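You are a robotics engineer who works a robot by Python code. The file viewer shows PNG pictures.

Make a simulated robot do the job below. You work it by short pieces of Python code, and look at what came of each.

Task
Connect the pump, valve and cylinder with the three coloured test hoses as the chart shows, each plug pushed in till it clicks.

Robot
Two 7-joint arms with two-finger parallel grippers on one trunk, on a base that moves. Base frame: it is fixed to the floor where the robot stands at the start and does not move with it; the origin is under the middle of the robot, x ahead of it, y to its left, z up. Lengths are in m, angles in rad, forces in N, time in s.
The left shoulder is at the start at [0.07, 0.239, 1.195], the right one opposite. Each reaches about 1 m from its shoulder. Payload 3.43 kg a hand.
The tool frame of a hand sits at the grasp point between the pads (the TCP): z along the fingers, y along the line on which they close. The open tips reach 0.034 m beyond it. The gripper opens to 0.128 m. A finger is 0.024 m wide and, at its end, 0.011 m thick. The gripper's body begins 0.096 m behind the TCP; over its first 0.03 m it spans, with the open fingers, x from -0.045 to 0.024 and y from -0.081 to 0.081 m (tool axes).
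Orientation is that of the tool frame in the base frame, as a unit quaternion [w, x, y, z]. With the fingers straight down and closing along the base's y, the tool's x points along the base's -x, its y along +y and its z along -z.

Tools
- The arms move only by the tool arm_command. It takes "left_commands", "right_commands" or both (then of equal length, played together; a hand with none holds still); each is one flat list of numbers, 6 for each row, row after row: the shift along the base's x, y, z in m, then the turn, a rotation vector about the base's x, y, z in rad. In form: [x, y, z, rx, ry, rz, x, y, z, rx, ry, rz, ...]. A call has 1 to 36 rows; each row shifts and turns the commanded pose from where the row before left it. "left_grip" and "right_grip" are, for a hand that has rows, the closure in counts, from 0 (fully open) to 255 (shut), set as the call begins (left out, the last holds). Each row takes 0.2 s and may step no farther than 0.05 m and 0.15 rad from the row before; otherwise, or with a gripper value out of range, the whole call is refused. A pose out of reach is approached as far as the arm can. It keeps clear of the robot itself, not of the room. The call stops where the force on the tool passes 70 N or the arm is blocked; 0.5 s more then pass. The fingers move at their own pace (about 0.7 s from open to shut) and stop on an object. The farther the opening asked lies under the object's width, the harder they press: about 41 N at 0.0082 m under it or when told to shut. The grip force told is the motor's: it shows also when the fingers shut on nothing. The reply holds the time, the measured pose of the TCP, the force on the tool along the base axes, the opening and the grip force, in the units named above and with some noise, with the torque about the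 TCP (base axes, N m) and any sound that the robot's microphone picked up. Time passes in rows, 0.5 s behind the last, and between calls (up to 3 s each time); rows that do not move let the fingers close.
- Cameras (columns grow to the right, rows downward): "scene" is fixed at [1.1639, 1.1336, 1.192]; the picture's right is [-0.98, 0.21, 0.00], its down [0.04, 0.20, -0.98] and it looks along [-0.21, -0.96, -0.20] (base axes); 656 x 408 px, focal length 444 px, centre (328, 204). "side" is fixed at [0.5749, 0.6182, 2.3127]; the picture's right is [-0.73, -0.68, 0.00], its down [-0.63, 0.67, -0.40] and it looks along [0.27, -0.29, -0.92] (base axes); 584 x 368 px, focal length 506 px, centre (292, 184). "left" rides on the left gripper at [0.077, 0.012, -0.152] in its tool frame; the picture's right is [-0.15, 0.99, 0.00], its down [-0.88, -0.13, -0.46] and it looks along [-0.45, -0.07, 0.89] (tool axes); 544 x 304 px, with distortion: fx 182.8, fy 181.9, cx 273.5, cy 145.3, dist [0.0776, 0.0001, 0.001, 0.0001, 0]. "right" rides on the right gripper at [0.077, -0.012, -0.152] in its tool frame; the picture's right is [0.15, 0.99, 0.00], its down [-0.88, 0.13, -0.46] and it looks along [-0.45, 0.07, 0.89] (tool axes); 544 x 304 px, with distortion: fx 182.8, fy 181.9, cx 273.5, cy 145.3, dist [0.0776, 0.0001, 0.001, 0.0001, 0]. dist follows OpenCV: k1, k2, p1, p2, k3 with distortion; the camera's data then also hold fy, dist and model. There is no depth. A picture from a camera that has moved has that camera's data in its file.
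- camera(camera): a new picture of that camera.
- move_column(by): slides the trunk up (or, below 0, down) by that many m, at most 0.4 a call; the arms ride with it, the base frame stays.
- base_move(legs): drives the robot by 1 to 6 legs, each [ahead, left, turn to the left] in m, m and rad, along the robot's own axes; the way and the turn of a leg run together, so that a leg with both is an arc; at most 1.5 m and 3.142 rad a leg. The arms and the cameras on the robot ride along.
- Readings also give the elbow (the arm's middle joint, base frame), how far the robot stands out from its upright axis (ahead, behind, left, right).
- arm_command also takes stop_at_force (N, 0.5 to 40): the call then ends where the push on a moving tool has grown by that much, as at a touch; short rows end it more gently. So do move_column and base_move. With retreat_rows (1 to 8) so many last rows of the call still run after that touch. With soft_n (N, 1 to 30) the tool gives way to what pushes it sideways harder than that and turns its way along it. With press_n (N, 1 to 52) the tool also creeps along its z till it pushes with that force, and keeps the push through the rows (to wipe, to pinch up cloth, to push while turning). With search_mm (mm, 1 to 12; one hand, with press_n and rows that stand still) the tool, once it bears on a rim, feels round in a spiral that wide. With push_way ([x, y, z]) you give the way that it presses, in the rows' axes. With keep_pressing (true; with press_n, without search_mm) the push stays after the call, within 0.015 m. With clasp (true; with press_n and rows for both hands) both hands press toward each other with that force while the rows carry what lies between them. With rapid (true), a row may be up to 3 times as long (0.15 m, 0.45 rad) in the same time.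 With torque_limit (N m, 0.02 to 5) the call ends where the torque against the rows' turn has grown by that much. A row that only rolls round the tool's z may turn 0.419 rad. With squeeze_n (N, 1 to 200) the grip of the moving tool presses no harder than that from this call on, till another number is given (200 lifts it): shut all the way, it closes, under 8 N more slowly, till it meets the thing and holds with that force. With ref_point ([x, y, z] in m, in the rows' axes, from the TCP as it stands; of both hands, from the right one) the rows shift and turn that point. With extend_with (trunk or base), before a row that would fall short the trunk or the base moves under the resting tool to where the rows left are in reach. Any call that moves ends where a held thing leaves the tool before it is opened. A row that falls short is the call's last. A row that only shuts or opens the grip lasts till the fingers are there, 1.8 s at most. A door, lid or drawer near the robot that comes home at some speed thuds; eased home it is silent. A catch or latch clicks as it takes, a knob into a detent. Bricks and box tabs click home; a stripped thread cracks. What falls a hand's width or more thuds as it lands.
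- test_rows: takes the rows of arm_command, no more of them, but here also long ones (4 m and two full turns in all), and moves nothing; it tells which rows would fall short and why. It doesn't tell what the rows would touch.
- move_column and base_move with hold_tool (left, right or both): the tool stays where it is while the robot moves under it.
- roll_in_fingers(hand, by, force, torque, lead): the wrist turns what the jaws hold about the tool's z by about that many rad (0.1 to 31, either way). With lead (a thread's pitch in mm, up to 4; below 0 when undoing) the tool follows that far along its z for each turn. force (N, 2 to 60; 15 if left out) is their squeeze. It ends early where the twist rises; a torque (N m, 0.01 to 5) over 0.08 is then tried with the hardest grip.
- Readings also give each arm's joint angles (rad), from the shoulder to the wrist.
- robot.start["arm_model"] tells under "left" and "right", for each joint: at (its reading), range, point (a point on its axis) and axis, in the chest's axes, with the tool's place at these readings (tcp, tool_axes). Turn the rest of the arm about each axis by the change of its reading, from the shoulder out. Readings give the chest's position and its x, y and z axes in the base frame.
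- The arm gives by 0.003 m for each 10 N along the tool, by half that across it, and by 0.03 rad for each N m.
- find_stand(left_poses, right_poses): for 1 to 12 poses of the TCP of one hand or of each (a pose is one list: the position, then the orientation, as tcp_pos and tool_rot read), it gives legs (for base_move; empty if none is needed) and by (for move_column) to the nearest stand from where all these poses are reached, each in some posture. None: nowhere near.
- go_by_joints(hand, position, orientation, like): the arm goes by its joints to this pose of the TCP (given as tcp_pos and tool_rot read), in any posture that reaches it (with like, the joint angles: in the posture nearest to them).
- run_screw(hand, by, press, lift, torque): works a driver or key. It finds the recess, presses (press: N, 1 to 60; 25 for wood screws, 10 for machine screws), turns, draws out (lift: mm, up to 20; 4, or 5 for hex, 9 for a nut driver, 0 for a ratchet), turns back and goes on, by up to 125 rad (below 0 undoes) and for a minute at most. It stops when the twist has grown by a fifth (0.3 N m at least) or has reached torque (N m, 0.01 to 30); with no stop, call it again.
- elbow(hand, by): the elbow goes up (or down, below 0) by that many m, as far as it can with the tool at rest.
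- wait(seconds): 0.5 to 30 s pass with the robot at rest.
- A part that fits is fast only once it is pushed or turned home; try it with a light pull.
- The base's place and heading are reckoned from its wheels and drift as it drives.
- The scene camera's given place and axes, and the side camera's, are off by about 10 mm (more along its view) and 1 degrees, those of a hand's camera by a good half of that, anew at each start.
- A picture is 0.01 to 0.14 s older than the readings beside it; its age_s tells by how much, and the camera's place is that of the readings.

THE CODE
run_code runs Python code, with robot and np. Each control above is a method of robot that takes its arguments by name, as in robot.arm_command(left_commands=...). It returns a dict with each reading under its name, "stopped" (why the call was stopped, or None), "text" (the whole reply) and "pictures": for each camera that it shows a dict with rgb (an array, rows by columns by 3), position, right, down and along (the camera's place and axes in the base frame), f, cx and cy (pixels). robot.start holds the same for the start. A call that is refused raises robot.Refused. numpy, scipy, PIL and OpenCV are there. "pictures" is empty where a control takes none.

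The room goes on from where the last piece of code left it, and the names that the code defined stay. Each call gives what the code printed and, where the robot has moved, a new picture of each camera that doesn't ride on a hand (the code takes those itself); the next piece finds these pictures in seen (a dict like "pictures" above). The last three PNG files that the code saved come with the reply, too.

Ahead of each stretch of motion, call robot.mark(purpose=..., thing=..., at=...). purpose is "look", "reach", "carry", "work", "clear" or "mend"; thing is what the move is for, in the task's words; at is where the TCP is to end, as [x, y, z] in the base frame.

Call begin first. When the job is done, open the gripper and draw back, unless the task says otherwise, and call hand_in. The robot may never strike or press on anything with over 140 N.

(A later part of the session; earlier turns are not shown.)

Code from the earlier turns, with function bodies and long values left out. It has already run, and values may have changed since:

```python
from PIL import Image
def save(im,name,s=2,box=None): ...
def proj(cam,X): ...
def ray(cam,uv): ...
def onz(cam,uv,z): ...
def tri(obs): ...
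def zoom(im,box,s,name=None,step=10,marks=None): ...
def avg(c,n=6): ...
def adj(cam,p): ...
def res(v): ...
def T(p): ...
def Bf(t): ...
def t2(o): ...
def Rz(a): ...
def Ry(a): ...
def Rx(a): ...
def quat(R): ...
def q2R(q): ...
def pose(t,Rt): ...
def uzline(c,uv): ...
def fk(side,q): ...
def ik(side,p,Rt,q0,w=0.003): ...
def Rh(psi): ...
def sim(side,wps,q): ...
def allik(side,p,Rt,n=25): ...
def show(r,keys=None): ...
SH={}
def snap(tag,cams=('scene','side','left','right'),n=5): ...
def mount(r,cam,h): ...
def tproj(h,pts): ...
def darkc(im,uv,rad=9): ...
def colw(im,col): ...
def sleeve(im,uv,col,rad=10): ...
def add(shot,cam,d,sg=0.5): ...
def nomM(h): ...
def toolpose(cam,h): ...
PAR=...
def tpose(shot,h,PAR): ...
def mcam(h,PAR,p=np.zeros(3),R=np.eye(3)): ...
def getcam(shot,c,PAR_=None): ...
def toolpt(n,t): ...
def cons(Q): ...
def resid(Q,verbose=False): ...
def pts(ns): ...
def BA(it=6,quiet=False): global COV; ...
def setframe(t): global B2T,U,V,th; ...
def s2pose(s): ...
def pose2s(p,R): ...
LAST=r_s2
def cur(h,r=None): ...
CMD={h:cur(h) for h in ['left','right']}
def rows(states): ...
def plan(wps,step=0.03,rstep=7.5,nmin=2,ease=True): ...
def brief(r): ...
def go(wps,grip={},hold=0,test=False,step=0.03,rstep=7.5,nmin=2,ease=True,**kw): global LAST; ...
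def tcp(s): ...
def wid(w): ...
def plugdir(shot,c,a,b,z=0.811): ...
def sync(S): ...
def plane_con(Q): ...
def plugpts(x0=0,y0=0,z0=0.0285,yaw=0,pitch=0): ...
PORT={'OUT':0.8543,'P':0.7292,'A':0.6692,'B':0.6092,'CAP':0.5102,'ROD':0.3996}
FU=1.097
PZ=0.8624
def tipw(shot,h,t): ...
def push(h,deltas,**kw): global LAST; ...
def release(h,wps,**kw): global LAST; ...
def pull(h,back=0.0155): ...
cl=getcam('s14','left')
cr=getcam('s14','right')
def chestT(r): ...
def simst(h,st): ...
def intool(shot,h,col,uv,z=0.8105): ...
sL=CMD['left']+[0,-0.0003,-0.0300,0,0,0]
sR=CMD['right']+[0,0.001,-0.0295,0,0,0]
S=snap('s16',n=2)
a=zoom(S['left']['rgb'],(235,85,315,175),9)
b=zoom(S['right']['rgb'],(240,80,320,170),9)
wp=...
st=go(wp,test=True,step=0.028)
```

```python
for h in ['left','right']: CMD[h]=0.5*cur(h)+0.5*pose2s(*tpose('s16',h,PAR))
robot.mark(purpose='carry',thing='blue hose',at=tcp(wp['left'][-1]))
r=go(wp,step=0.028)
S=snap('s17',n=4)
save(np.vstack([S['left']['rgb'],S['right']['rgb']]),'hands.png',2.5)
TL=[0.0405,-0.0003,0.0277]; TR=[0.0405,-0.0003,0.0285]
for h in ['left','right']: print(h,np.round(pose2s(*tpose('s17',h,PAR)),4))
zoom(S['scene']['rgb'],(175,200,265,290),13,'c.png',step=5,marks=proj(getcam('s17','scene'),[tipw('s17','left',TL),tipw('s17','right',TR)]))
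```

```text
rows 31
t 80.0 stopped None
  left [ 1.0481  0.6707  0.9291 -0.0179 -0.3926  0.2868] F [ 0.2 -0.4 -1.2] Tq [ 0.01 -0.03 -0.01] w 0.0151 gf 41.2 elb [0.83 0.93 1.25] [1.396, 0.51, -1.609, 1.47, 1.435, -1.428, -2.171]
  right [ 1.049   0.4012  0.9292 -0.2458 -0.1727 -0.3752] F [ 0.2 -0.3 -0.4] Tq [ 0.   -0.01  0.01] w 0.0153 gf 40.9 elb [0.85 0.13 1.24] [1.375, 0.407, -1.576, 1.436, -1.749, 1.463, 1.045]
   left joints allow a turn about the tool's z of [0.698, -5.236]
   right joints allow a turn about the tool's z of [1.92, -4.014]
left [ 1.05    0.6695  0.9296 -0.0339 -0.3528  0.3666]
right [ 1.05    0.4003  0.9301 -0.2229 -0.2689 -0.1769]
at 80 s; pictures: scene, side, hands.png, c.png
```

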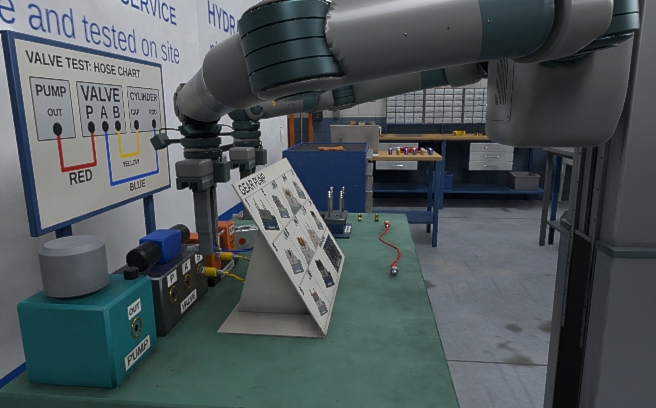

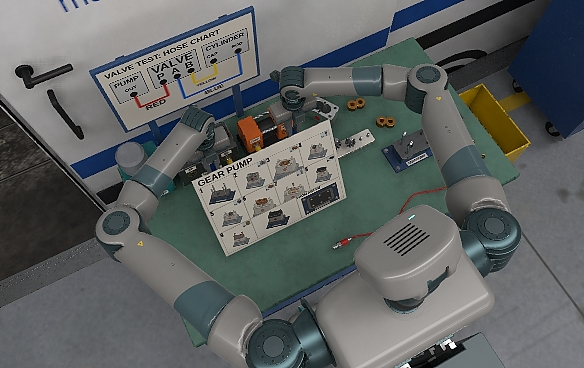

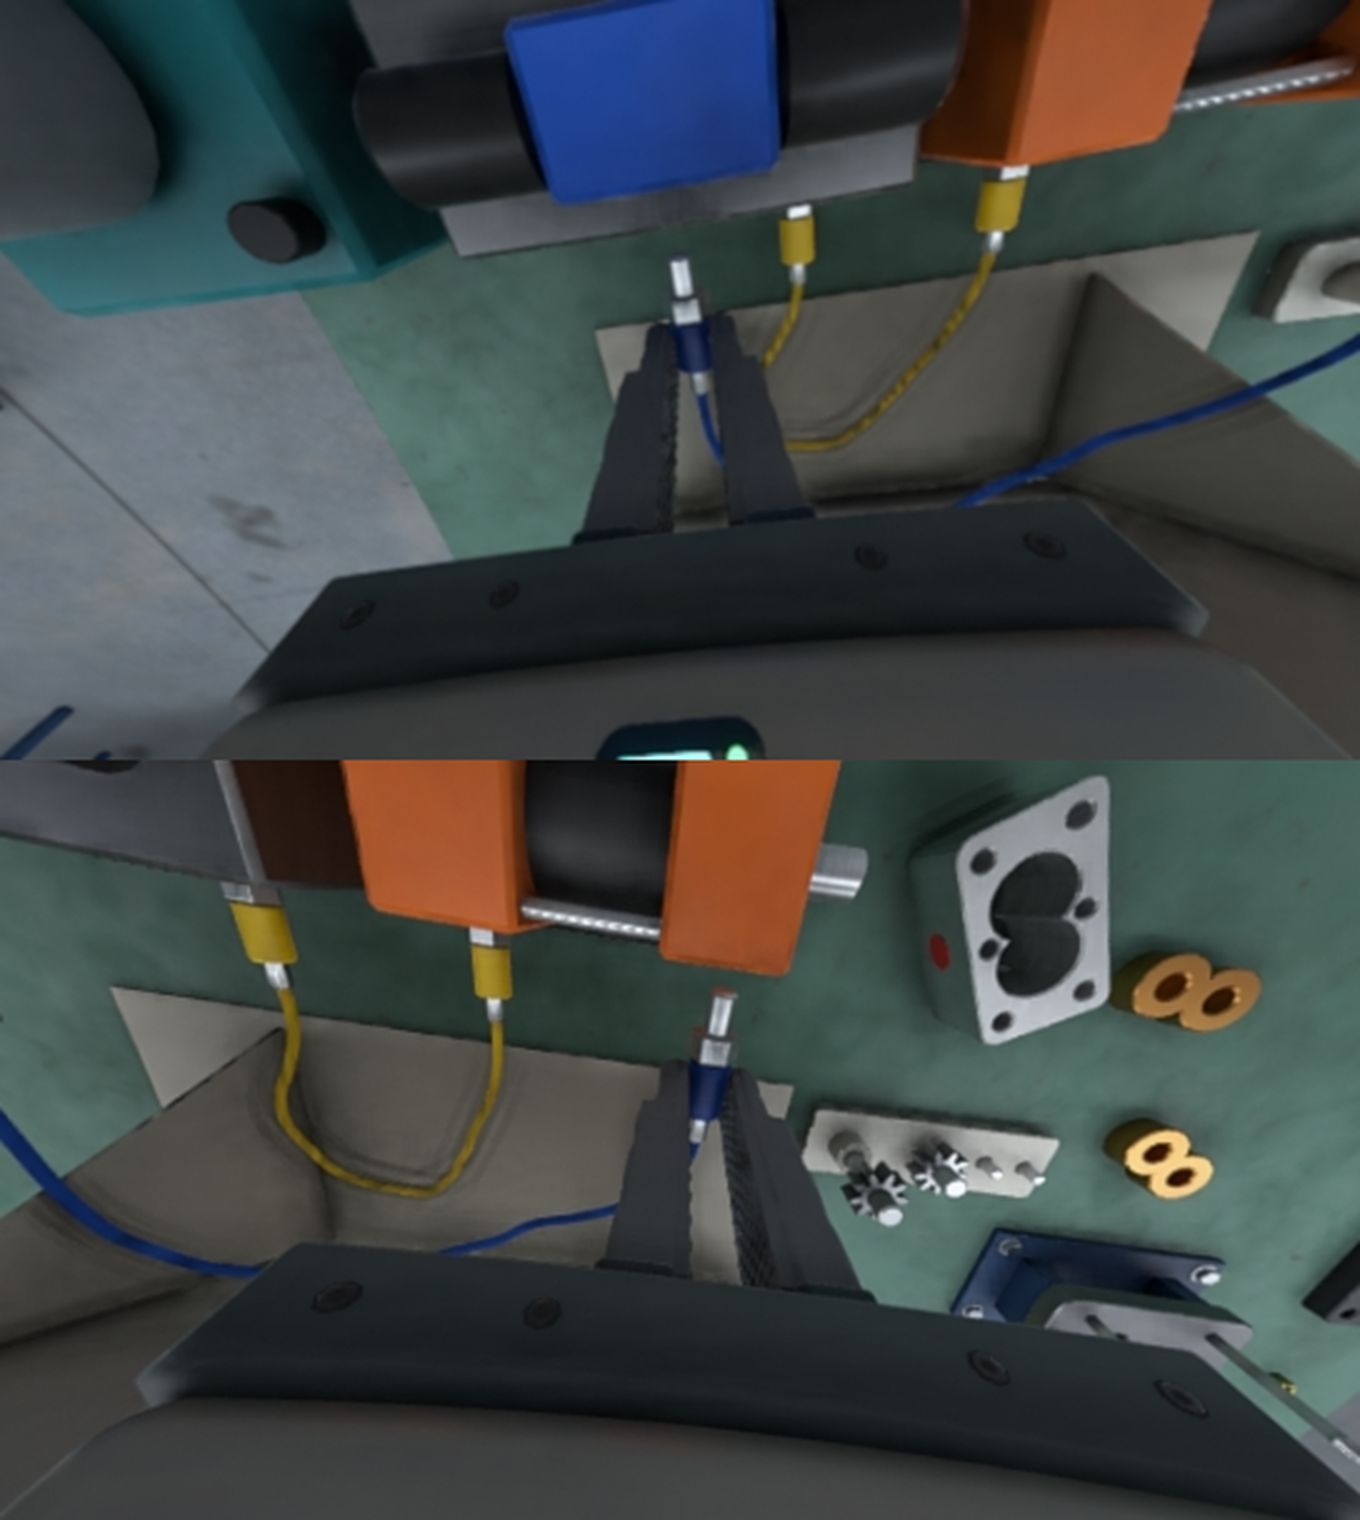

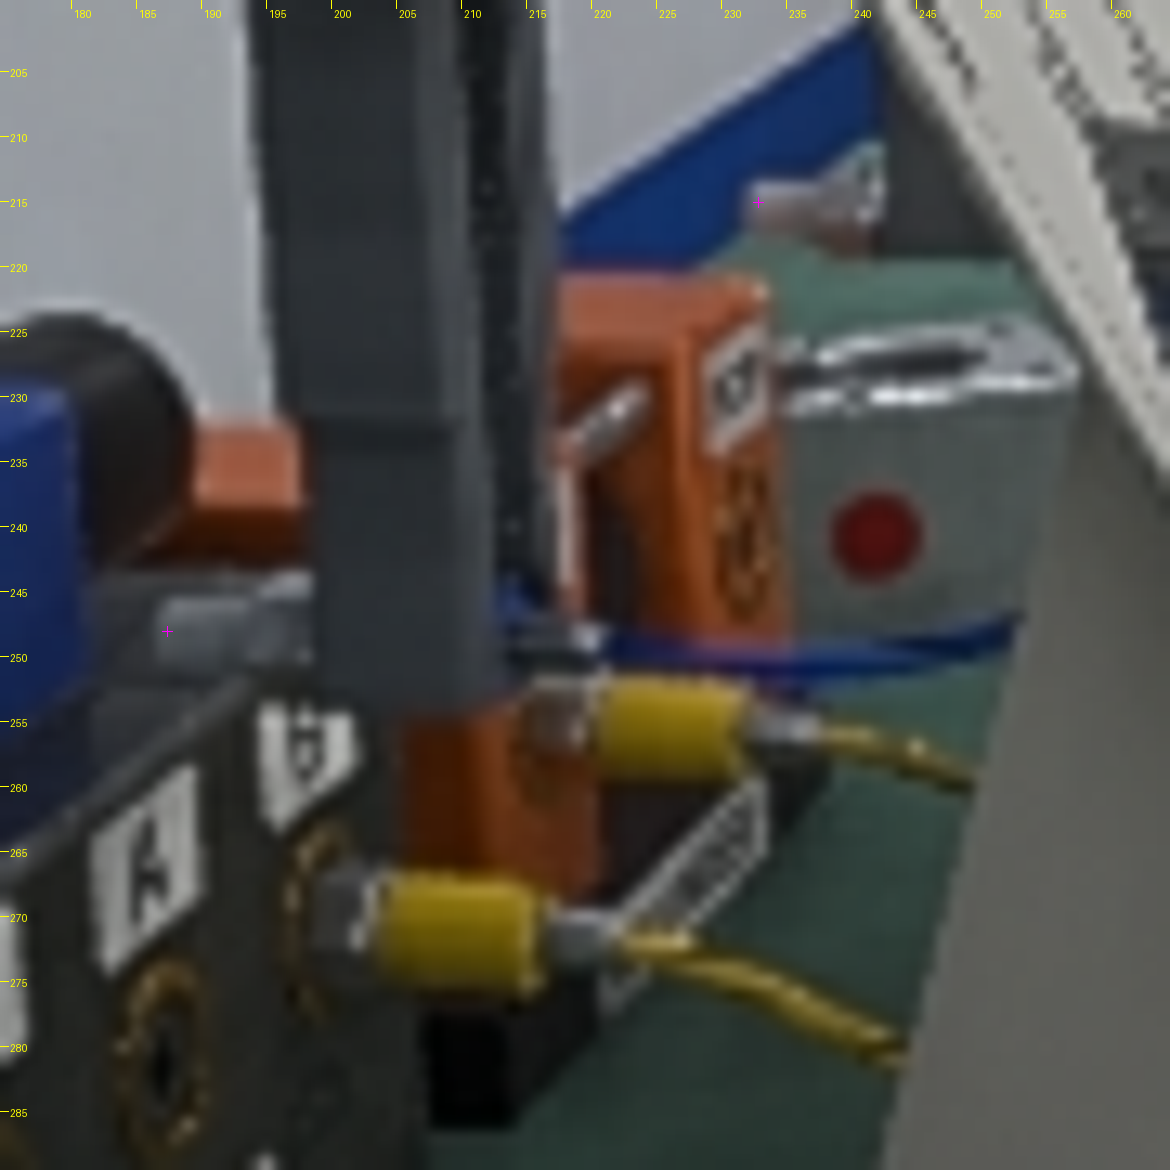

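```python
CMD['left']=np.array([1.049,0.670,0.9296,-0.02,-0.37,0.33]); CMD['right']=np.array([1.0495,0.4005,0.9297,-0.23,-0.22,-0.27])
sL=[1.0495,0.6692,0.8632,0,0,0]; sR=[1.0495,0.3998,0.8635,0,0,0]
robot.mark(purpose='carry',thing='blue hose plugs to valve port A and cylinder port ROD',at=tcp(sL))
r=go({'left':[sL],'right':[sR]},step=0.016,hold=1)
S=snap('s18',n=4)
print(T(tipw('s18','left',TL)),T(tipw('s18','right',TR)))
zoom(S['scene']['rgb'],(175,225,255,295),14,'c.png',step=5,marks=proj(getcam('s18','scene'),[tipw('s18','left',TL),tipw('s18','right',TR),Bf([FU,PORT['A'],PZ]),Bf([FU,PORT['ROD'],PZ])]))
zoom(S['left']['rgb'],(130,70,420,150),6,'a.png',marks=proj(getcam('s18','left'),[PAR['p:vFL'],PAR['p:vFR'],tipw('s18','left',TL)]))
zoom(S['right']['rgb'],(230,70,350,160),9,'b.png',marks=proj(getcam('s18','right'),[Bf([1.098,0.4269,0.9047]),Bf([1.098,0.3723,0.9047]),tipw('s18','right',TR)]))
```

```text
rows 8
t 81.8 stopped None
  left [1.0494 0.6694 0.8637 0.2076 0.0959 0.1307] F [0.7 0.8 0.2] Tq [-0.03  0.05  0.02] w 0.0151 gf 41.0 elb [0.83 0.91 1.21] [1.314, 0.475, -1.655, 1.389, 1.374, -1.335, -2.19]
  right [1.0489 0.3989 0.8626 0.3383 0.1132 0.0173] F [-0.3 -0.6 -0.3] Tq [-0.01 -0.03  0.02] w 0.0153 gf 40.7 elb [0.84 0.14 1.2 ] [1.292, 0.384, -1.618, 1.354, -1.796, 1.363, 0.995]
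   left joints allow a turn about the tool's z of [0.698, -5.76]
   right joints allow a turn about the tool's z of [2.094, -4.014]
[1.09271029 0.66964392 0.86239382] [1.09131758 0.3988473  0.8620751 ]
at 82 s; pictures: scene, side, c.png, a.png, b.png
```

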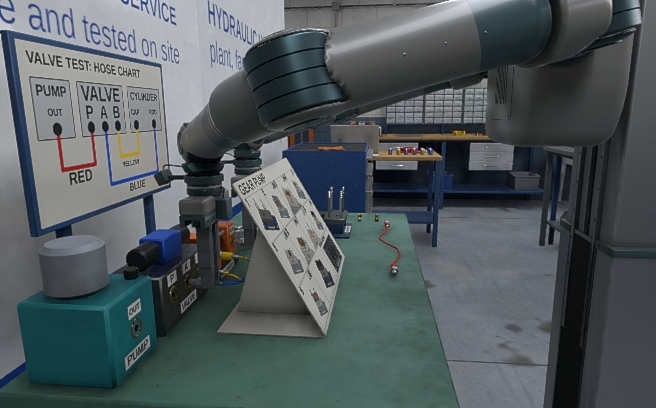

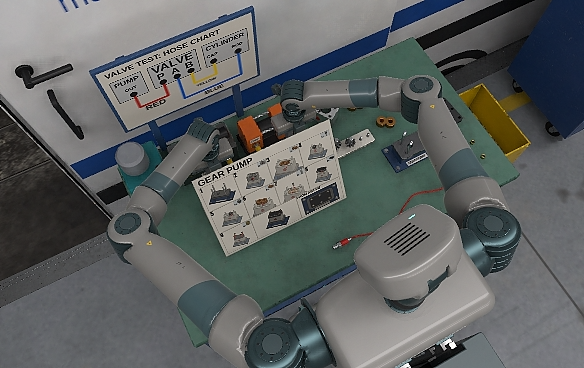

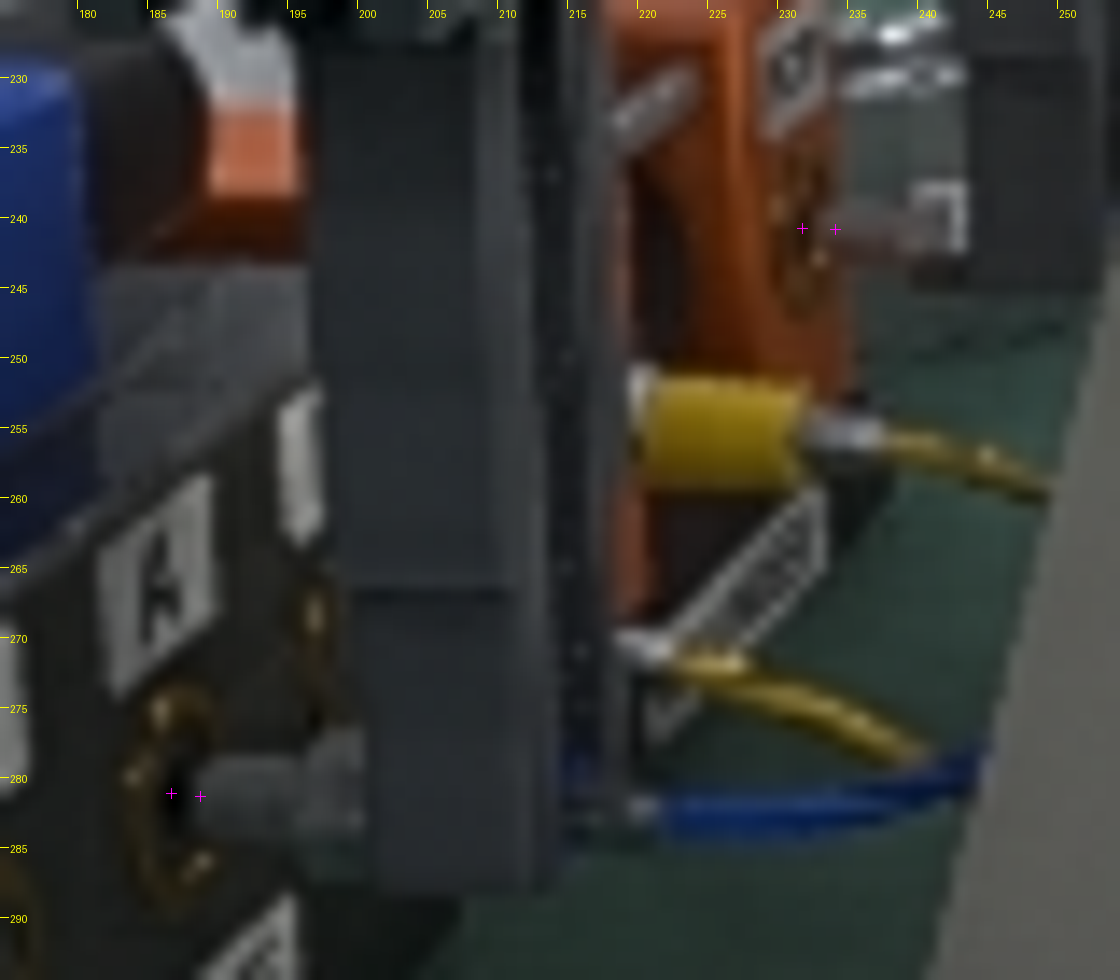

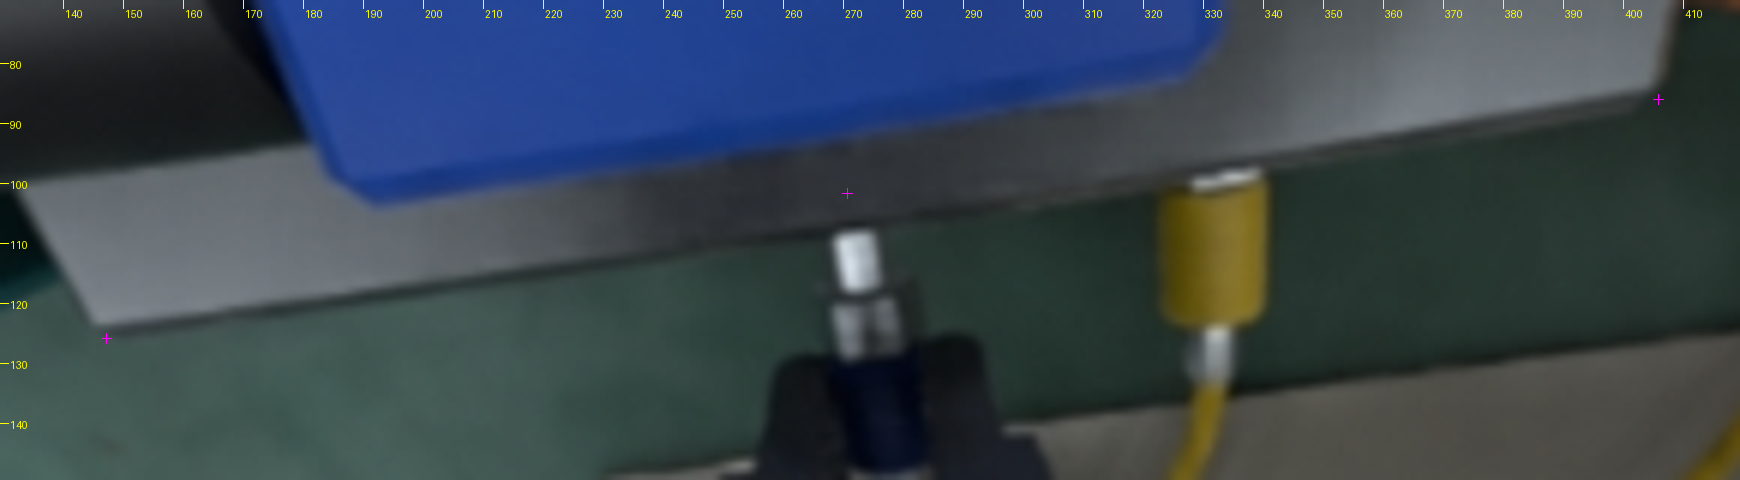

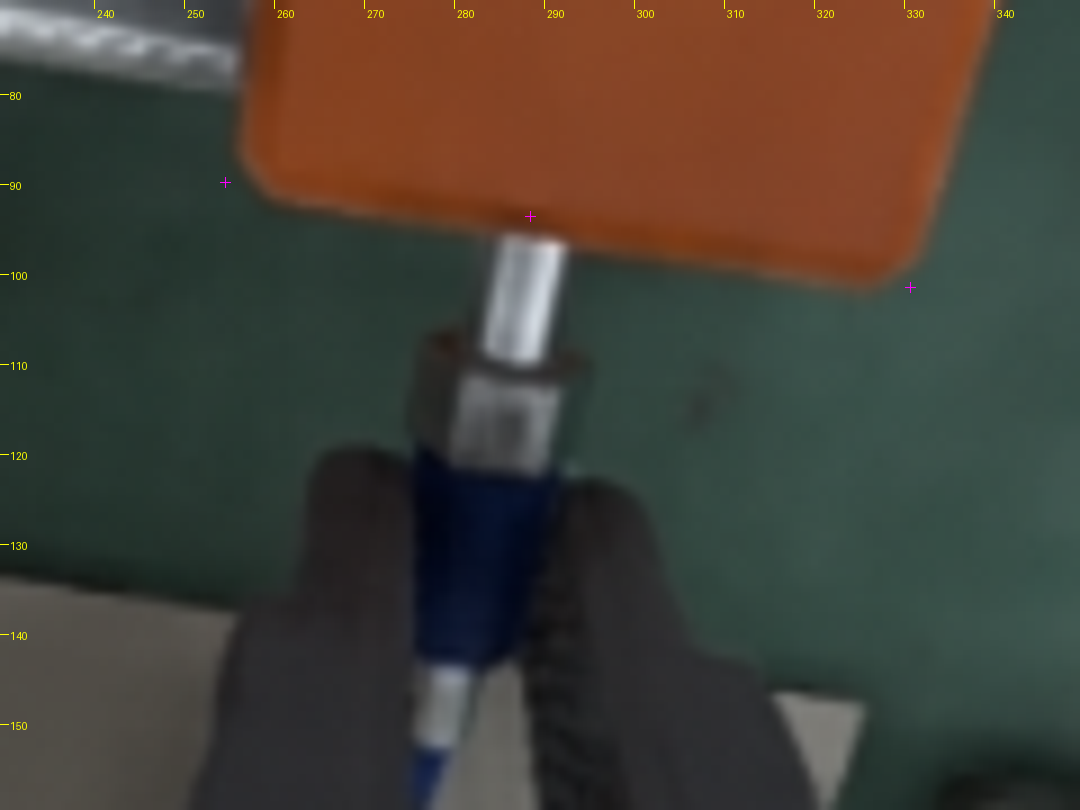

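```python
def insert(h,first,total=0.0325):
    n=int(round((total-first[0]-0.009)/0.0022)); st=(total-first[0]-0.009)/n
    return push(h,[first]+[[st,0,0]]*n+[[0.0015,0,0]]*6,stop_at_force=35)
robot.mark(purpose='work',thing='blue hose plug into valve port A',at=tcp([1.071,0.6692,0.8632,0,0,0]))
r=insert('left',[0.002,0.0002,0])
if r.get('heard') and r['stopped'] is None:
    r,F=pull('left')
S=snap('s19',cams=('scene','left'),n=3)
zoom(S['scene']['rgb'],(175,225,255,295),12,'c.png',step=5)
zoom(S['left']['rgb'],(200,80,380,170),6,'a.png')
```

```text
t 85.6 stopped None
  left [1.071  0.6697 0.8631 0.0865 0.5647 1.5952] F [-27.5   2.7   5.4] Tq [0.07 0.55 0.07] w 0.0151 gf 41.1 elb [0.84 0.89 1.21] [1.312, 0.415, -1.639, 1.234, 1.414, -1.356, -2.295]
  right [ 1.0475  0.4004  0.864   0.3384  0.1305 -0.0959] F [-0.5  0.4 -0.2] Tq [ 0.03  0.02 -0.02] w 0.0153 gf 41.7 elb [0.84 0.14 1.2 ] [1.29, 0.379, -1.618, 1.342, -1.794, 1.361, 0.988]
   left joints allow a turn about the tool's z of [0.698, -5.411]
   heard snap
t 86.8 stopped None
  left [ 1.0706  0.6699  0.862   0.2081  0.2615 -0.1917] F [ 9.2  1.5 -4.2] Tq [ 0.02 -0.04  0.01] w 0.0151 gf 41.0 elb [0.84 0.9  1.21] [1.312, 0.445, -1.639, 1.311, 1.375, -1.337, -2.239]
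  right [1.0505 0.3992 0.8616 0.3382 0.0959 0.1305] F [0.5 0.1 0.2] Tq [-0.   -0.02 -0.01] w 0.0153 gf 41.3 elb [0.84 0.14 1.2 ] [1.292, 0.384, -1.618, 1.356, -1.798, 1.363, 0.998]
   left_mean force [7.74, -0.04, -3.4]
   right_mean force [0.09, -0.07, -0.69]
   left joints allow a turn about the tool's z of [0.698, -6.283]
pull [ 7.38576119  2.31510943 -3.4       ]
at 87 s; pictures: scene, side, c.png, a.png
```

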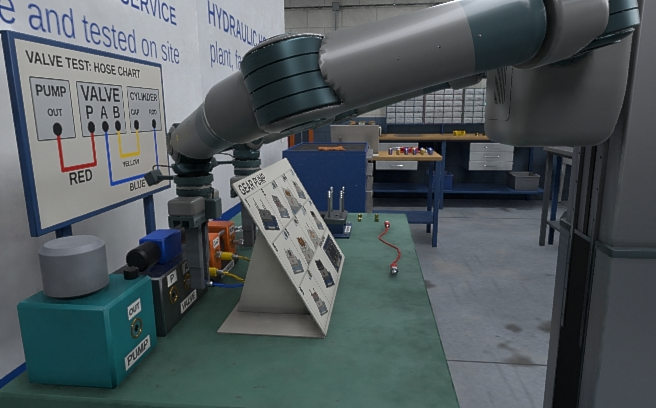

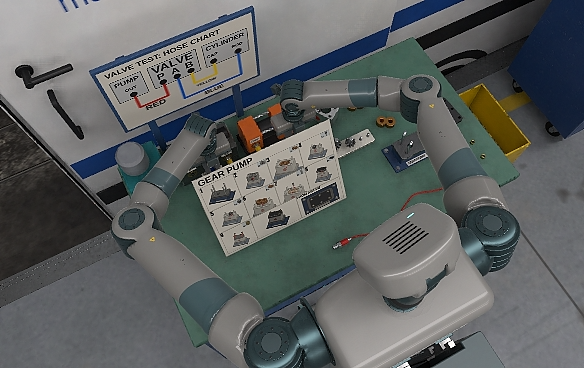

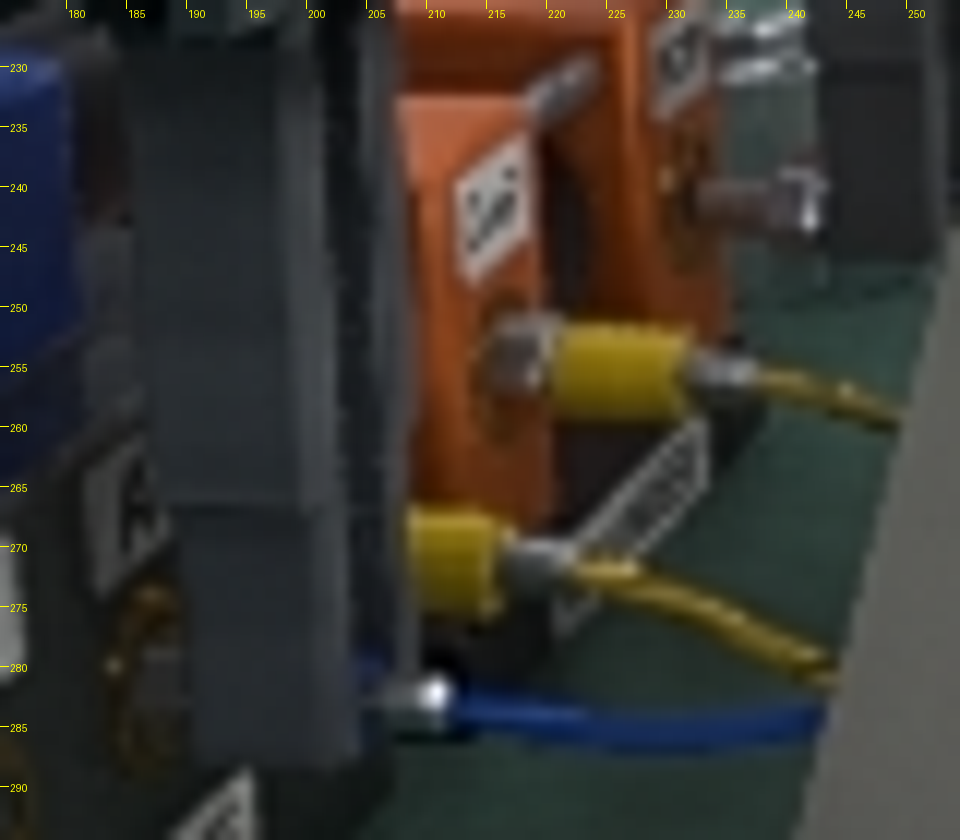

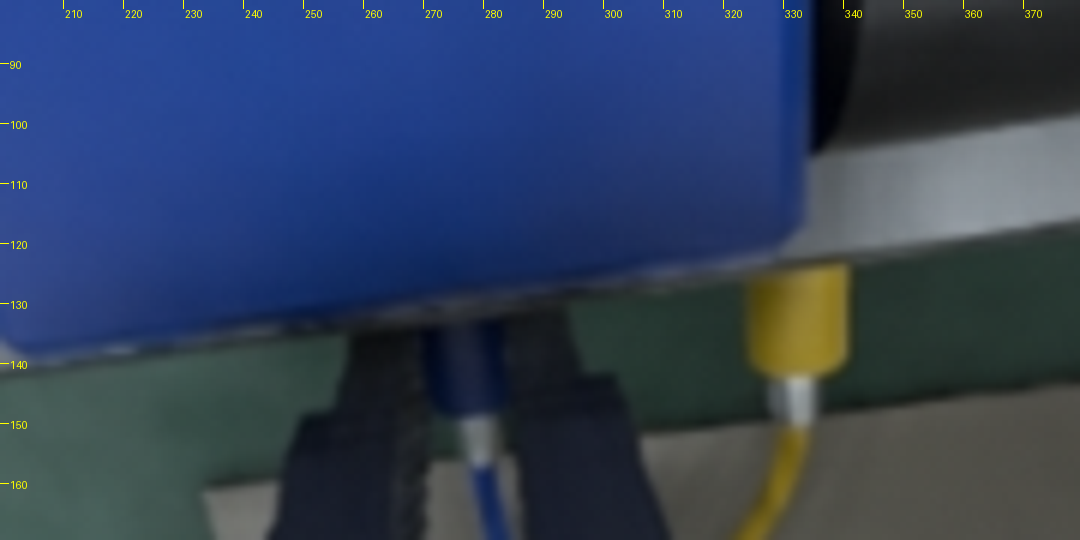

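```python
print(CMD)
CMD['left']=np.array([1.0665,0.6694,0.8632,0,0,0])
robot.mark(purpose='clear',thing='blue hose plug in valve port A',at=tcp([1.05,0.67,1.12,0,0,0]))
r=release('left',[[1.064,0.6694,0.93,0,0,0],[1.05,0.67,1.12,0,0,0]])
robot.mark(purpose='work',thing='blue hose plug into cylinder port ROD',at=tcp([1.072,0.3998,0.8635,0,0,0]))
r=insert('right',[0.002,0.0007,0.0002],total=0.0335)
if r.get('heard') and r['stopped'] is None:
    r,F=pull('right')
S=snap('s20',cams=('scene','right'),n=3)
zoom(S['scene']['rgb'],(175,225,255,295),12,'c.png',step=5)
zoom(S['right']['rgb'],(200,80,380,170),6,'a.png')
```

```text
{'left': array([1.0665, 0.6694, 0.8632, 0.    , 0.    , 0.    ]), 'right': array([1.0495, 0.3998, 0.8635, 0.    , 0.    , 0.    ])}
t 91.4 stopped None
  left [ 1.0505  0.6694  1.1194  0.3384  0.1305 -0.0959] F [-0.1  0.6  0.2] Tq [-0.02 -0.03  0.  ] w 0.0401 gf 0.0 elb [0.83 0.93 1.35] [1.637, 0.517, -1.494, 1.508, 1.614, -1.682, -2.142]
  right [1.0506 0.3998 0.862  0.3383 0.1132 0.0173] F [-0.4 -0.4 -0.7] Tq [-0.03 -0.01 -0.01] w 0.0153 gf 40.9 elb [0.84 0.14 1.2 ] [1.292, 0.382, -1.618, 1.353, -1.796, 1.363, 0.995]
   left joints allow a turn about the tool's z of [0.698, -5.061]
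t 95.2 stopped None
  left [ 1.0482  0.6684  1.1201  0.3386  0.1478 -0.2092] F [ 0.1 -0.8 -0.3] Tq [-0.01  0.01 -0.01] w 0.0401 gf 0.1 elb [0.83 0.93 1.35] [1.635, 0.511, -1.496, 1.496, 1.613, -1.682, -2.149]
  right [1.071  0.4004 0.8649 0.3181 0.1762 1.8825] F [-29.3  -3.2   5.3] Tq [-0.08  0.7  -0.09] w 0.0153 gf 40.8 elb [0.85 0.17 1.2 ] [1.295, 0.321, -1.606, 1.187, -1.745, 1.381, 0.881]
   right joints allow a turn about the tool's z of [2.094, -3.84]
   heard snap
t 96.5 stopped None
  left [ 1.0507  0.6689  1.1201  0.3384  0.1305 -0.0959] F [ 0.1 -0.8  0.8] Tq [0.   0.   0.01] w 0.0401 gf 0.0 elb [0.83 0.93 1.35] [1.639, 0.517, -1.494, 1.51, 1.614, -1.684, -2.14]
  right [ 1.0707  0.4004  0.8638  0.4521  0.3741 -0.175 ] F [ 6.7  0.1 -1.7] Tq [ 0.02  0.04 -0.02] w 0.0153 gf 41.3 elb [0.84 0.15 1.2 ] [1.295, 0.353, -1.609, 1.269, -1.784, 1.36, 0.939]
   left_mean force [0.08, -0.28, -0.24]
   right_mean force [4.23, -1.28, -1.36]
   right joints allow a turn about the tool's z of [2.094, -3.84]
pull [ 4.41892038  0.06665315 -1.36      ]
at 97 s; pictures: scene, side, c.png, a.png
```

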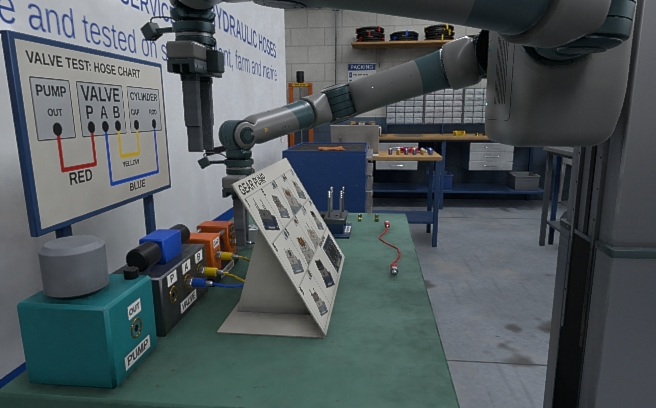

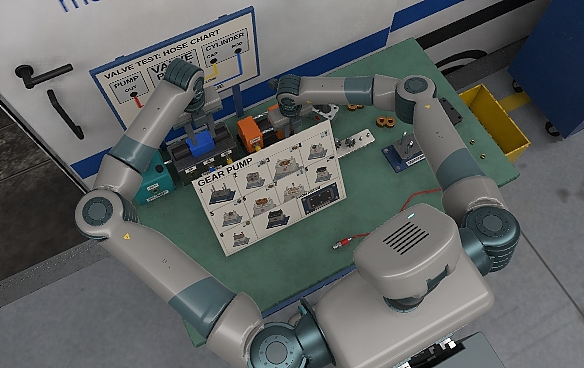

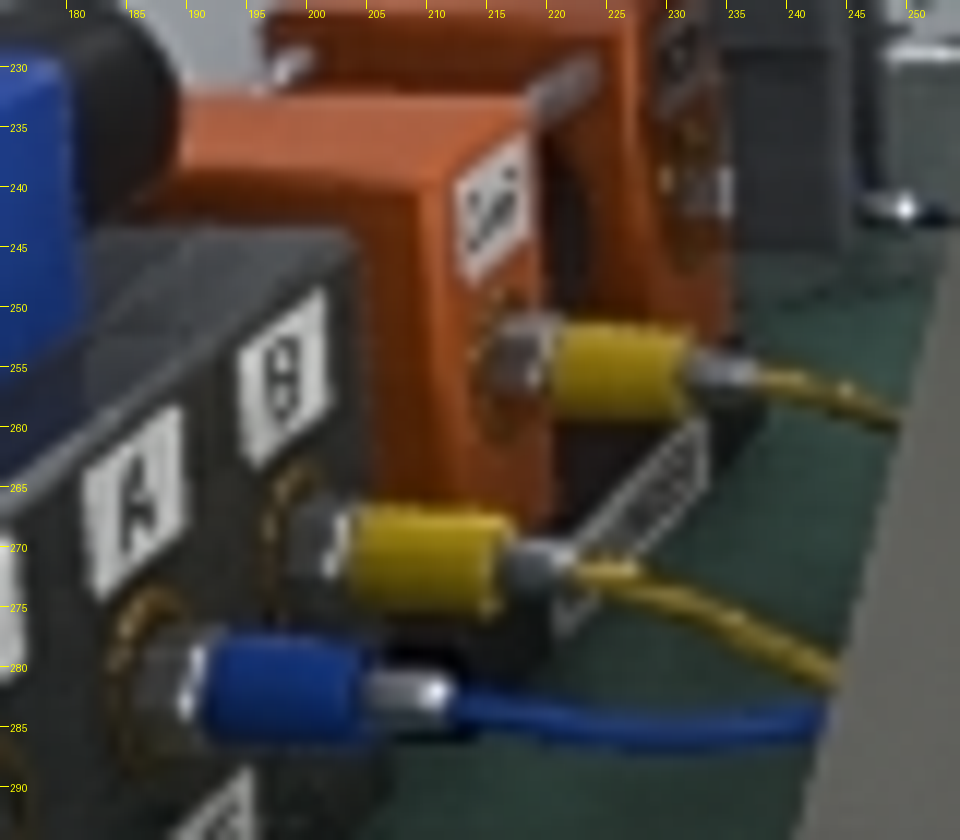

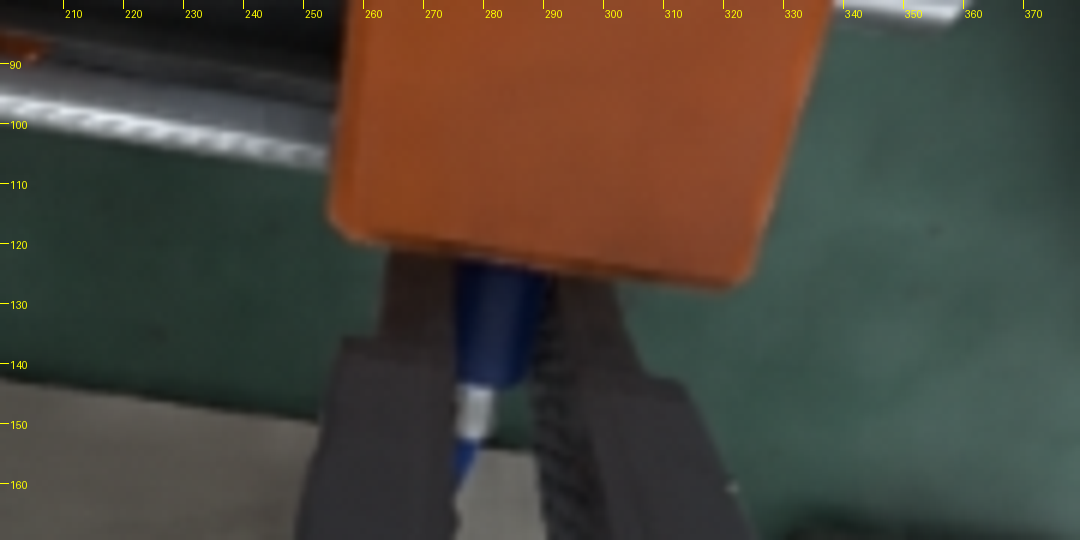

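```python
def reachable(wp,**kw):
    st,rw=plan(wp,**kw); t=robot.test_rows(**{h+'_commands':rw[h] for h in rw})['text']; print(t); return t.startswith('every row')
CMD['right']=np.array([1.0675,0.4003,0.8637,0.2,0,0]); CMD['left']=np.array([1.0503,0.6693,1.12,0.3,0.1,-0.1])
robot.mark(purpose='clear',thing='blue hose plug in cylinder port ROD',at=tcp([1.05,0.385,1.11,0,0,0]))
r=release('right',[[1.064,0.40,0.93,0,0,0],[1.052,0.385,1.11,0,0,0]])
rL=T(PAR['p:rL']); rR=T(PAR['p:rR'])
aL=plugdir('s2','left',(239,102),(245.7,129.5))[0]; aR=plugdir('s3','right',(371.5,57),(348.3,118))[0]; print(rL,rR,aL,aR)
wp={'left':[[0.95,0.62,1.15,18,0,0],[0.78,0.48,1.08,62,0,0],[0.708,0.415,0.95,87,0,0],[rL[0],rL[1]-0.001,0.84,aL,0,0]],
    'right':[[0.95,0.29,1.15,-18,0,0],[0.78,0.09,1.08,-62,0,0],[0.715,0.003,0.95,-87,0,0],[rR[0],rR[1]+0.001,0.84,aR,0,0]]}
if r['stopped'] is None and reachable(wp):
    robot.mark(purpose='reach',thing='red hose plugs',at=tcp([rL[0],rL[1],0.81,90,0,0]))
    r=go(wp,hold=1)
    S=snap('s21',n=3)
    for h,n in [('left','rL'),('right','rR')]:
        print(h,np.round(pose2s(*tpose('s21',h,PAR)),4),np.round(intool('s21',h,'r',proj(getcam('s21',h),PAR['p:'+n])),4))
    a=zoom(S['left']['rgb'],(220,80,320,170),8,marks=proj(getcam('s21','left'),PAR['p:rL'])); b=zoom(S['right']['rgb'],(235,70,335,160),8,marks=proj(getcam('s21','right'),PAR['p:rR']))
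    Image.fromarray(np.hstack([np.array(a),np.array(b)])).save('a.png')
    zoom(S['scene']['rgb'],(160,210,280,310),10,'c.png')
```

```text
t 100.4 stopped None
  left [ 1.0492  0.6683  1.1184  0.3384  0.1305 -0.0959] F [0.2 0.3 0.6] Tq [ 0.03 -0.   -0.03] w 0.0401 gf 0.0 elb [0.83 0.93 1.35] [1.637, 0.517, -1.494, 1.508, 1.614, -1.682, -2.142]
  right [ 1.0521  0.3834  1.109   0.4517  0.357  -0.0617] F [ 0.2 -0.6  0.7] Tq [ 0.03 -0.02  0.  ] w 0.0401 gf 0.1 elb [0.84 0.11 1.33] [1.604, 0.45, -1.464, 1.48, -1.553, 1.686, 1.028]
   right joints allow a turn about the tool's z of [1.92, -4.014]
[0.69713295 0.40670784 0.8113605 ] [ 0.70520435 -0.00884168  0.81141262] 89.63603437242278 -88.12173018890905
every row is in reach
rows 27
t 107.0 stopped None
  left [ 0.6962  0.4045  0.8402 89.1481  0.1338  0.186 ] F [-0.2  0.3  0. ] Tq [0.01 0.   0.  ] w 0.0401 gf 0.1 elb [0.85 0.7  1.18] [1.264, -0.042, -1.943, 2.014, 1.131, -1.395, 0.567]
  right [  0.705   -0.0099   0.8399 -87.6658  -0.1128   0.2302] F [-0.2  0.   0.4] Tq [-0.02 -0.02  0.03] w 0.0401 gf 0.0 elb [ 0.47 -0.16  1.3 ] [1.107, 1.578, -1.796, 2.14, -1.984, 1.0, 2.215]
   left joints allow a turn about the tool's z of [3.84, -2.793]
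   right joints allow a turn about the tool's z of [0.698, -5.236]
left [ 0.6959  0.4049  0.839  89.2575  0.1854  0.1806] [[ 0.6953  0.4067  0.8105]
 [-0.0006  0.0017 -0.0285]]
right [  0.7051  -0.0097   0.8404 -87.8266  -0.134    0.4013] [[ 0.7041 -0.0065  0.8105]
 [-0.001   0.0032 -0.0299]]
at 107 s; pictures: scene, side, a.png, c.png
```

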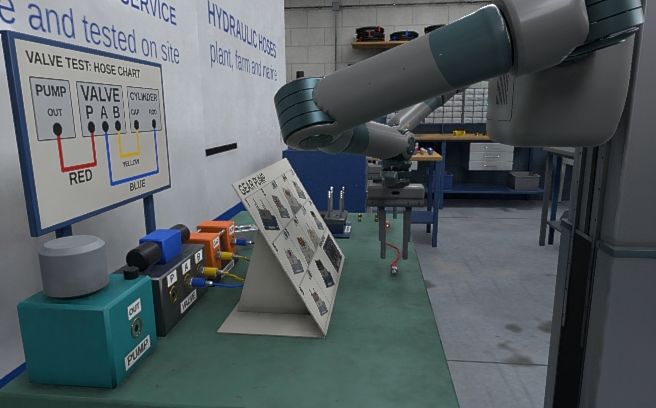

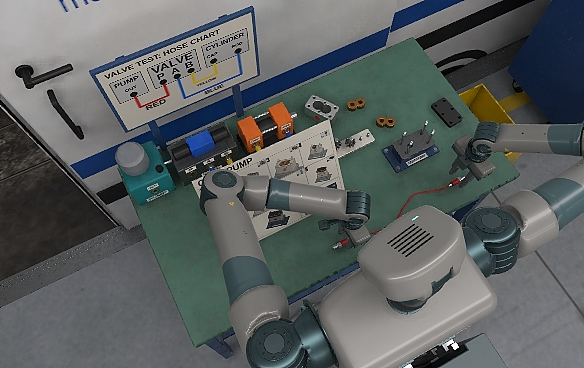

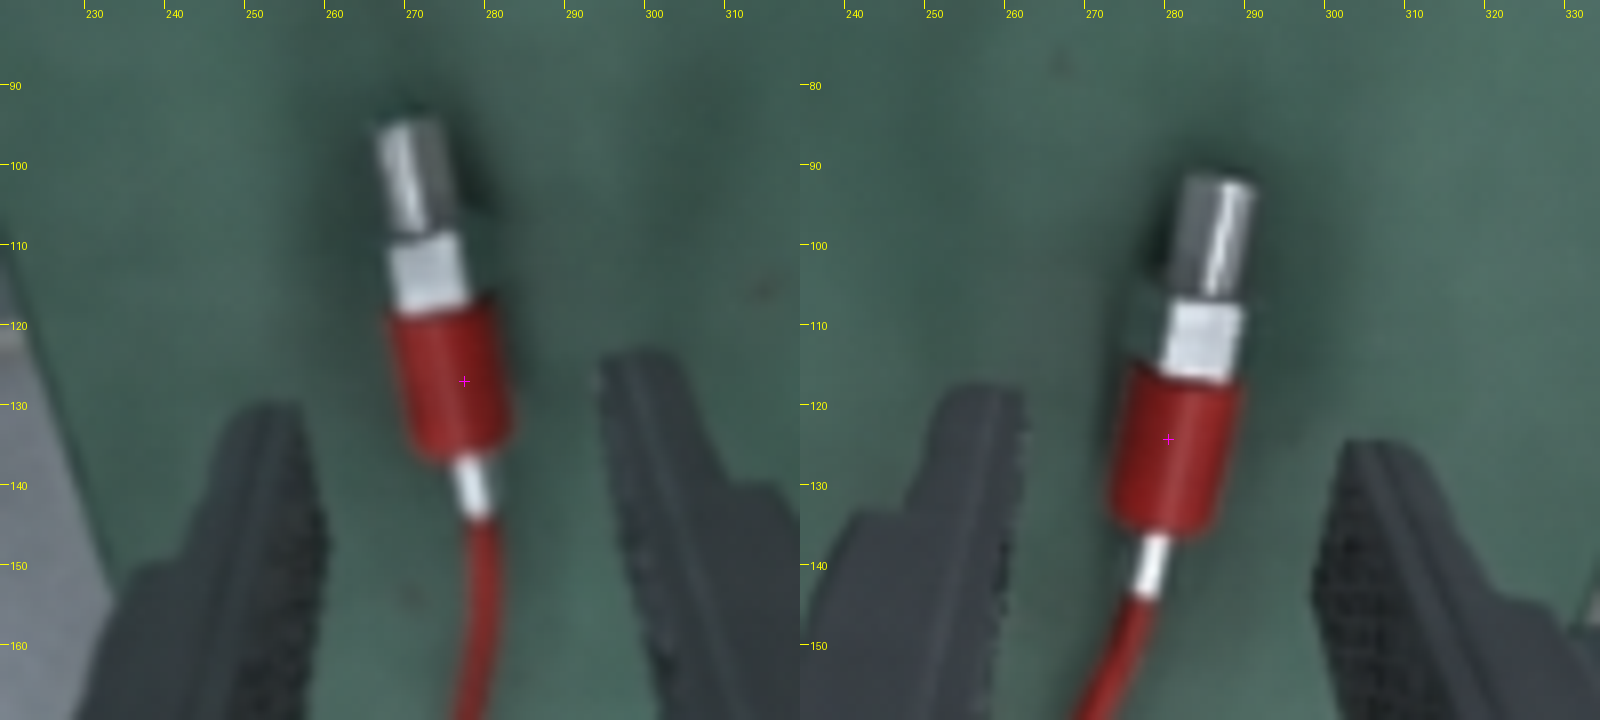

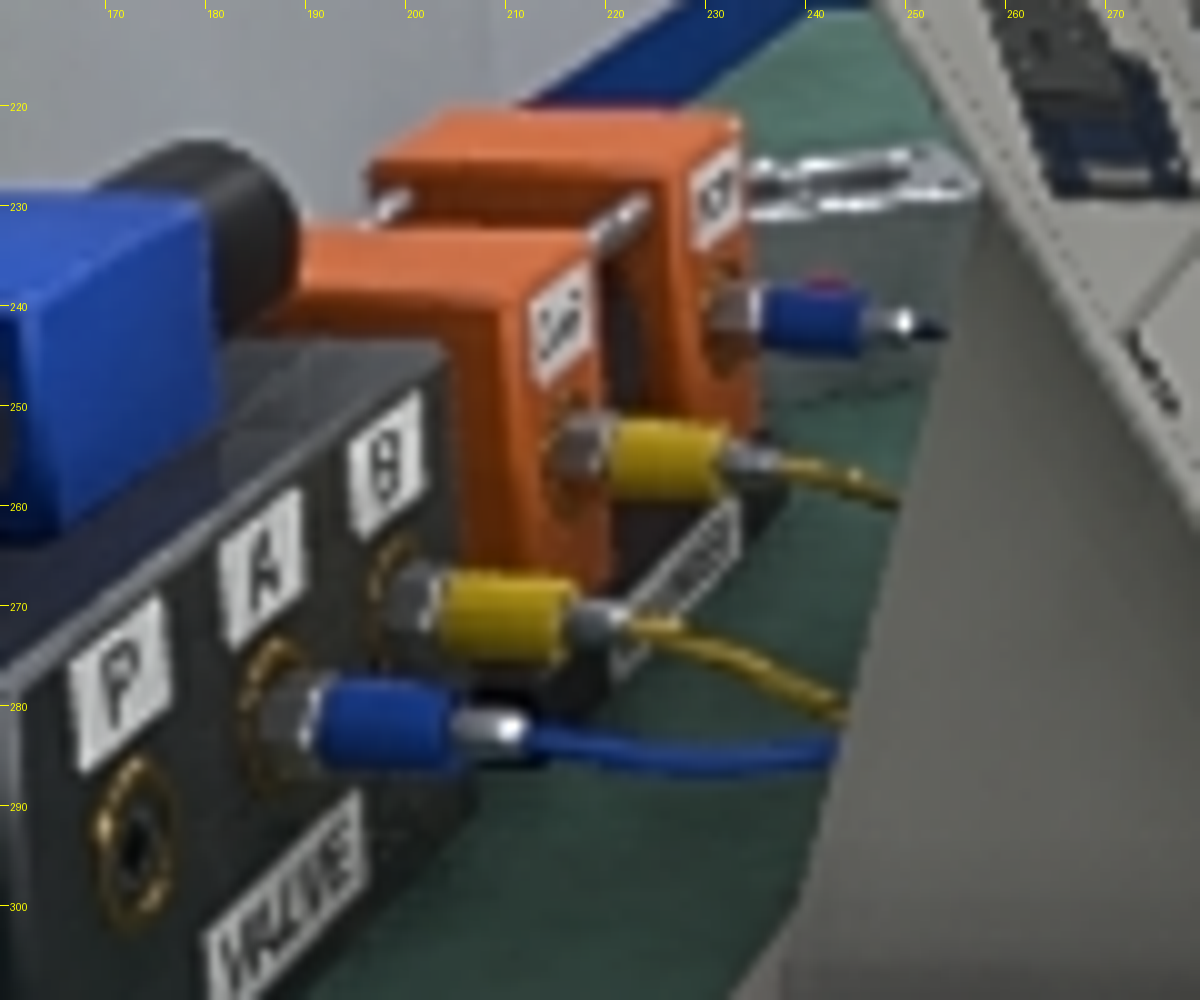

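```python
sL=CMD['left']+[-0.0006,0.0007,-0.0293,0,0,0]; sR=CMD['right']+[-0.001,0.004,-0.0298,0,0,0]
r=go({'left':[sL],'right':[sR]},step=0.011)
r=go({'left':[sL],'right':[sR]},grip={'left':255,'right':255},nmin=1,ease=False,hold=3)
S=snap('s22',cams=('left','right'),n=2); print([np.round(pose2s(*toolpose(S[h],h)),4) for h in ['left','right']])
a=zoom(S['left']['rgb'],(235,85,315,175),9); b=zoom(S['right']['rgb'],(240,80,320,170),9)
Image.fromarray(np.hstack([np.array(a),np.array(b)])).save('a.png')
for h in ['left','right']: CMD[h]=0.5*cur(h)+0.5*pose2s(*tpose('s22',h,PAR))
wp={'left':[[0.715,0.42,0.90,85,0,0],[0.81,0.59,1.06,48,0,0],[0.90,0.785,1.15,0,0,0]],
    'right':[[0.722,0.025,0.90,-84,0,0],[0.815,0.29,1.06,-48,0,0],[0.90,0.585,1.15,0,0,0]]}
ok=all(0.0135<r[h+'_gripper_width']<0.017 for h in ['left','right'])
if ok and reachable(wp,step=0.035):
    robot.mark(purpose='carry',thing='red hose',at=tcp([1.049,0.755,0.93,0,0,0]))
    r=go(wp,step=0.035)
    S=snap('s23',n=3)
    save(np.vstack([S['left']['rgb'],S['right']['rgb']]),'hands.png',2)
```

```text
rows 5
t 108.5 stopped None
  left [ 0.6969  0.4061  0.8111 89.1482  0.0669  0.093 ] F [ 0.3 -0.4  0.6] Tq [ 0.02 -0.02 -0.01] w 0.0401 gf 0.1 elb [0.84 0.7  1.16] [1.225, -0.042, -1.991, 1.967, 1.084, -1.354, 0.552]
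  right [  0.7045  -0.0047   0.8101 -87.8265  -0.1131   0.23  ] F [-0.6  1.3 -0.4] Tq [-0.05 -0.02  0.01] w 0.0401 gf 0.0 elb [ 0.49 -0.16  1.29] [1.054, 1.524, -1.826, 2.096, -2.046, 0.935, 2.265]
   left joints allow a turn about the tool's z of [3.84, -2.967]
   right joints allow a turn about the tool's z of [0.698, -5.236]
rows 4
t 109.6 stopped None
  left [ 0.6965  0.406   0.8111 89.148   0.2268  0.1191] F [ 0.5 -0.  -0.7] Tq [ 0.03  0.01 -0.01] w 0.0151 gf 41.7 elb [0.84 0.7  1.16] [1.225, -0.042, -1.991, 1.967, 1.086, -1.354, 0.55]
  right [  0.7048  -0.0045   0.8097 -88.1478  -0.1605  -0.0223] F [ 0.5  0.3 -0.8] Tq [-0.01 -0.04 -0.01] w 0.0153 gf 41.0 elb [ 0.49 -0.16  1.28] [1.052, 1.52, -1.824, 2.098, -2.049, 0.941, 2.276]
   left_mean force [0.1, 0.06, -0.23]
   right_mean force [-0.12, 0.01, 0.25]
   left joints allow a turn about the tool's z of [3.84, -2.967]
   right joints allow a turn about the tool's z of [0.698, -5.236]
[array([ 0.6952,  0.4059,  0.8106, 89.1971,  0.1529,  0.1785]), array([  0.705 ,  -0.005 ,   0.8092, -88.0512,  -0.2077,   0.178 ])]
every row is in reach
rows 24
t 115.8 stopped None
  left [ 0.9024  0.7859  1.1488  0.3378 -0.3224 -0.1651] F [-0.5  0.4 -0.9] Tq [-0.    0.04 -0.01] w 0.0151 gf 41.3 elb [0.72 1.07 1.38] [1.808, 0.934, -1.6, 2.047, 1.768, -1.642, -2.018]
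  right [ 0.9006  0.5838  1.1498 -0.0184  0.1662 -0.322 ] F [ 0.1  0.  -0.1] Tq [0.   0.02 0.  ] w 0.0153 gf 41.2 elb [0.87 0.25 1.38] [1.705, 0.126, -1.466, 1.714, -1.429, 1.665, 1.602]
   left joints allow a turn about the tool's z of [0.873, -5.061]
   right joints allow a turn about the tool's z of [1.396, -4.538]
at 116 s; pictures: scene, side, a.png, hands.png
```

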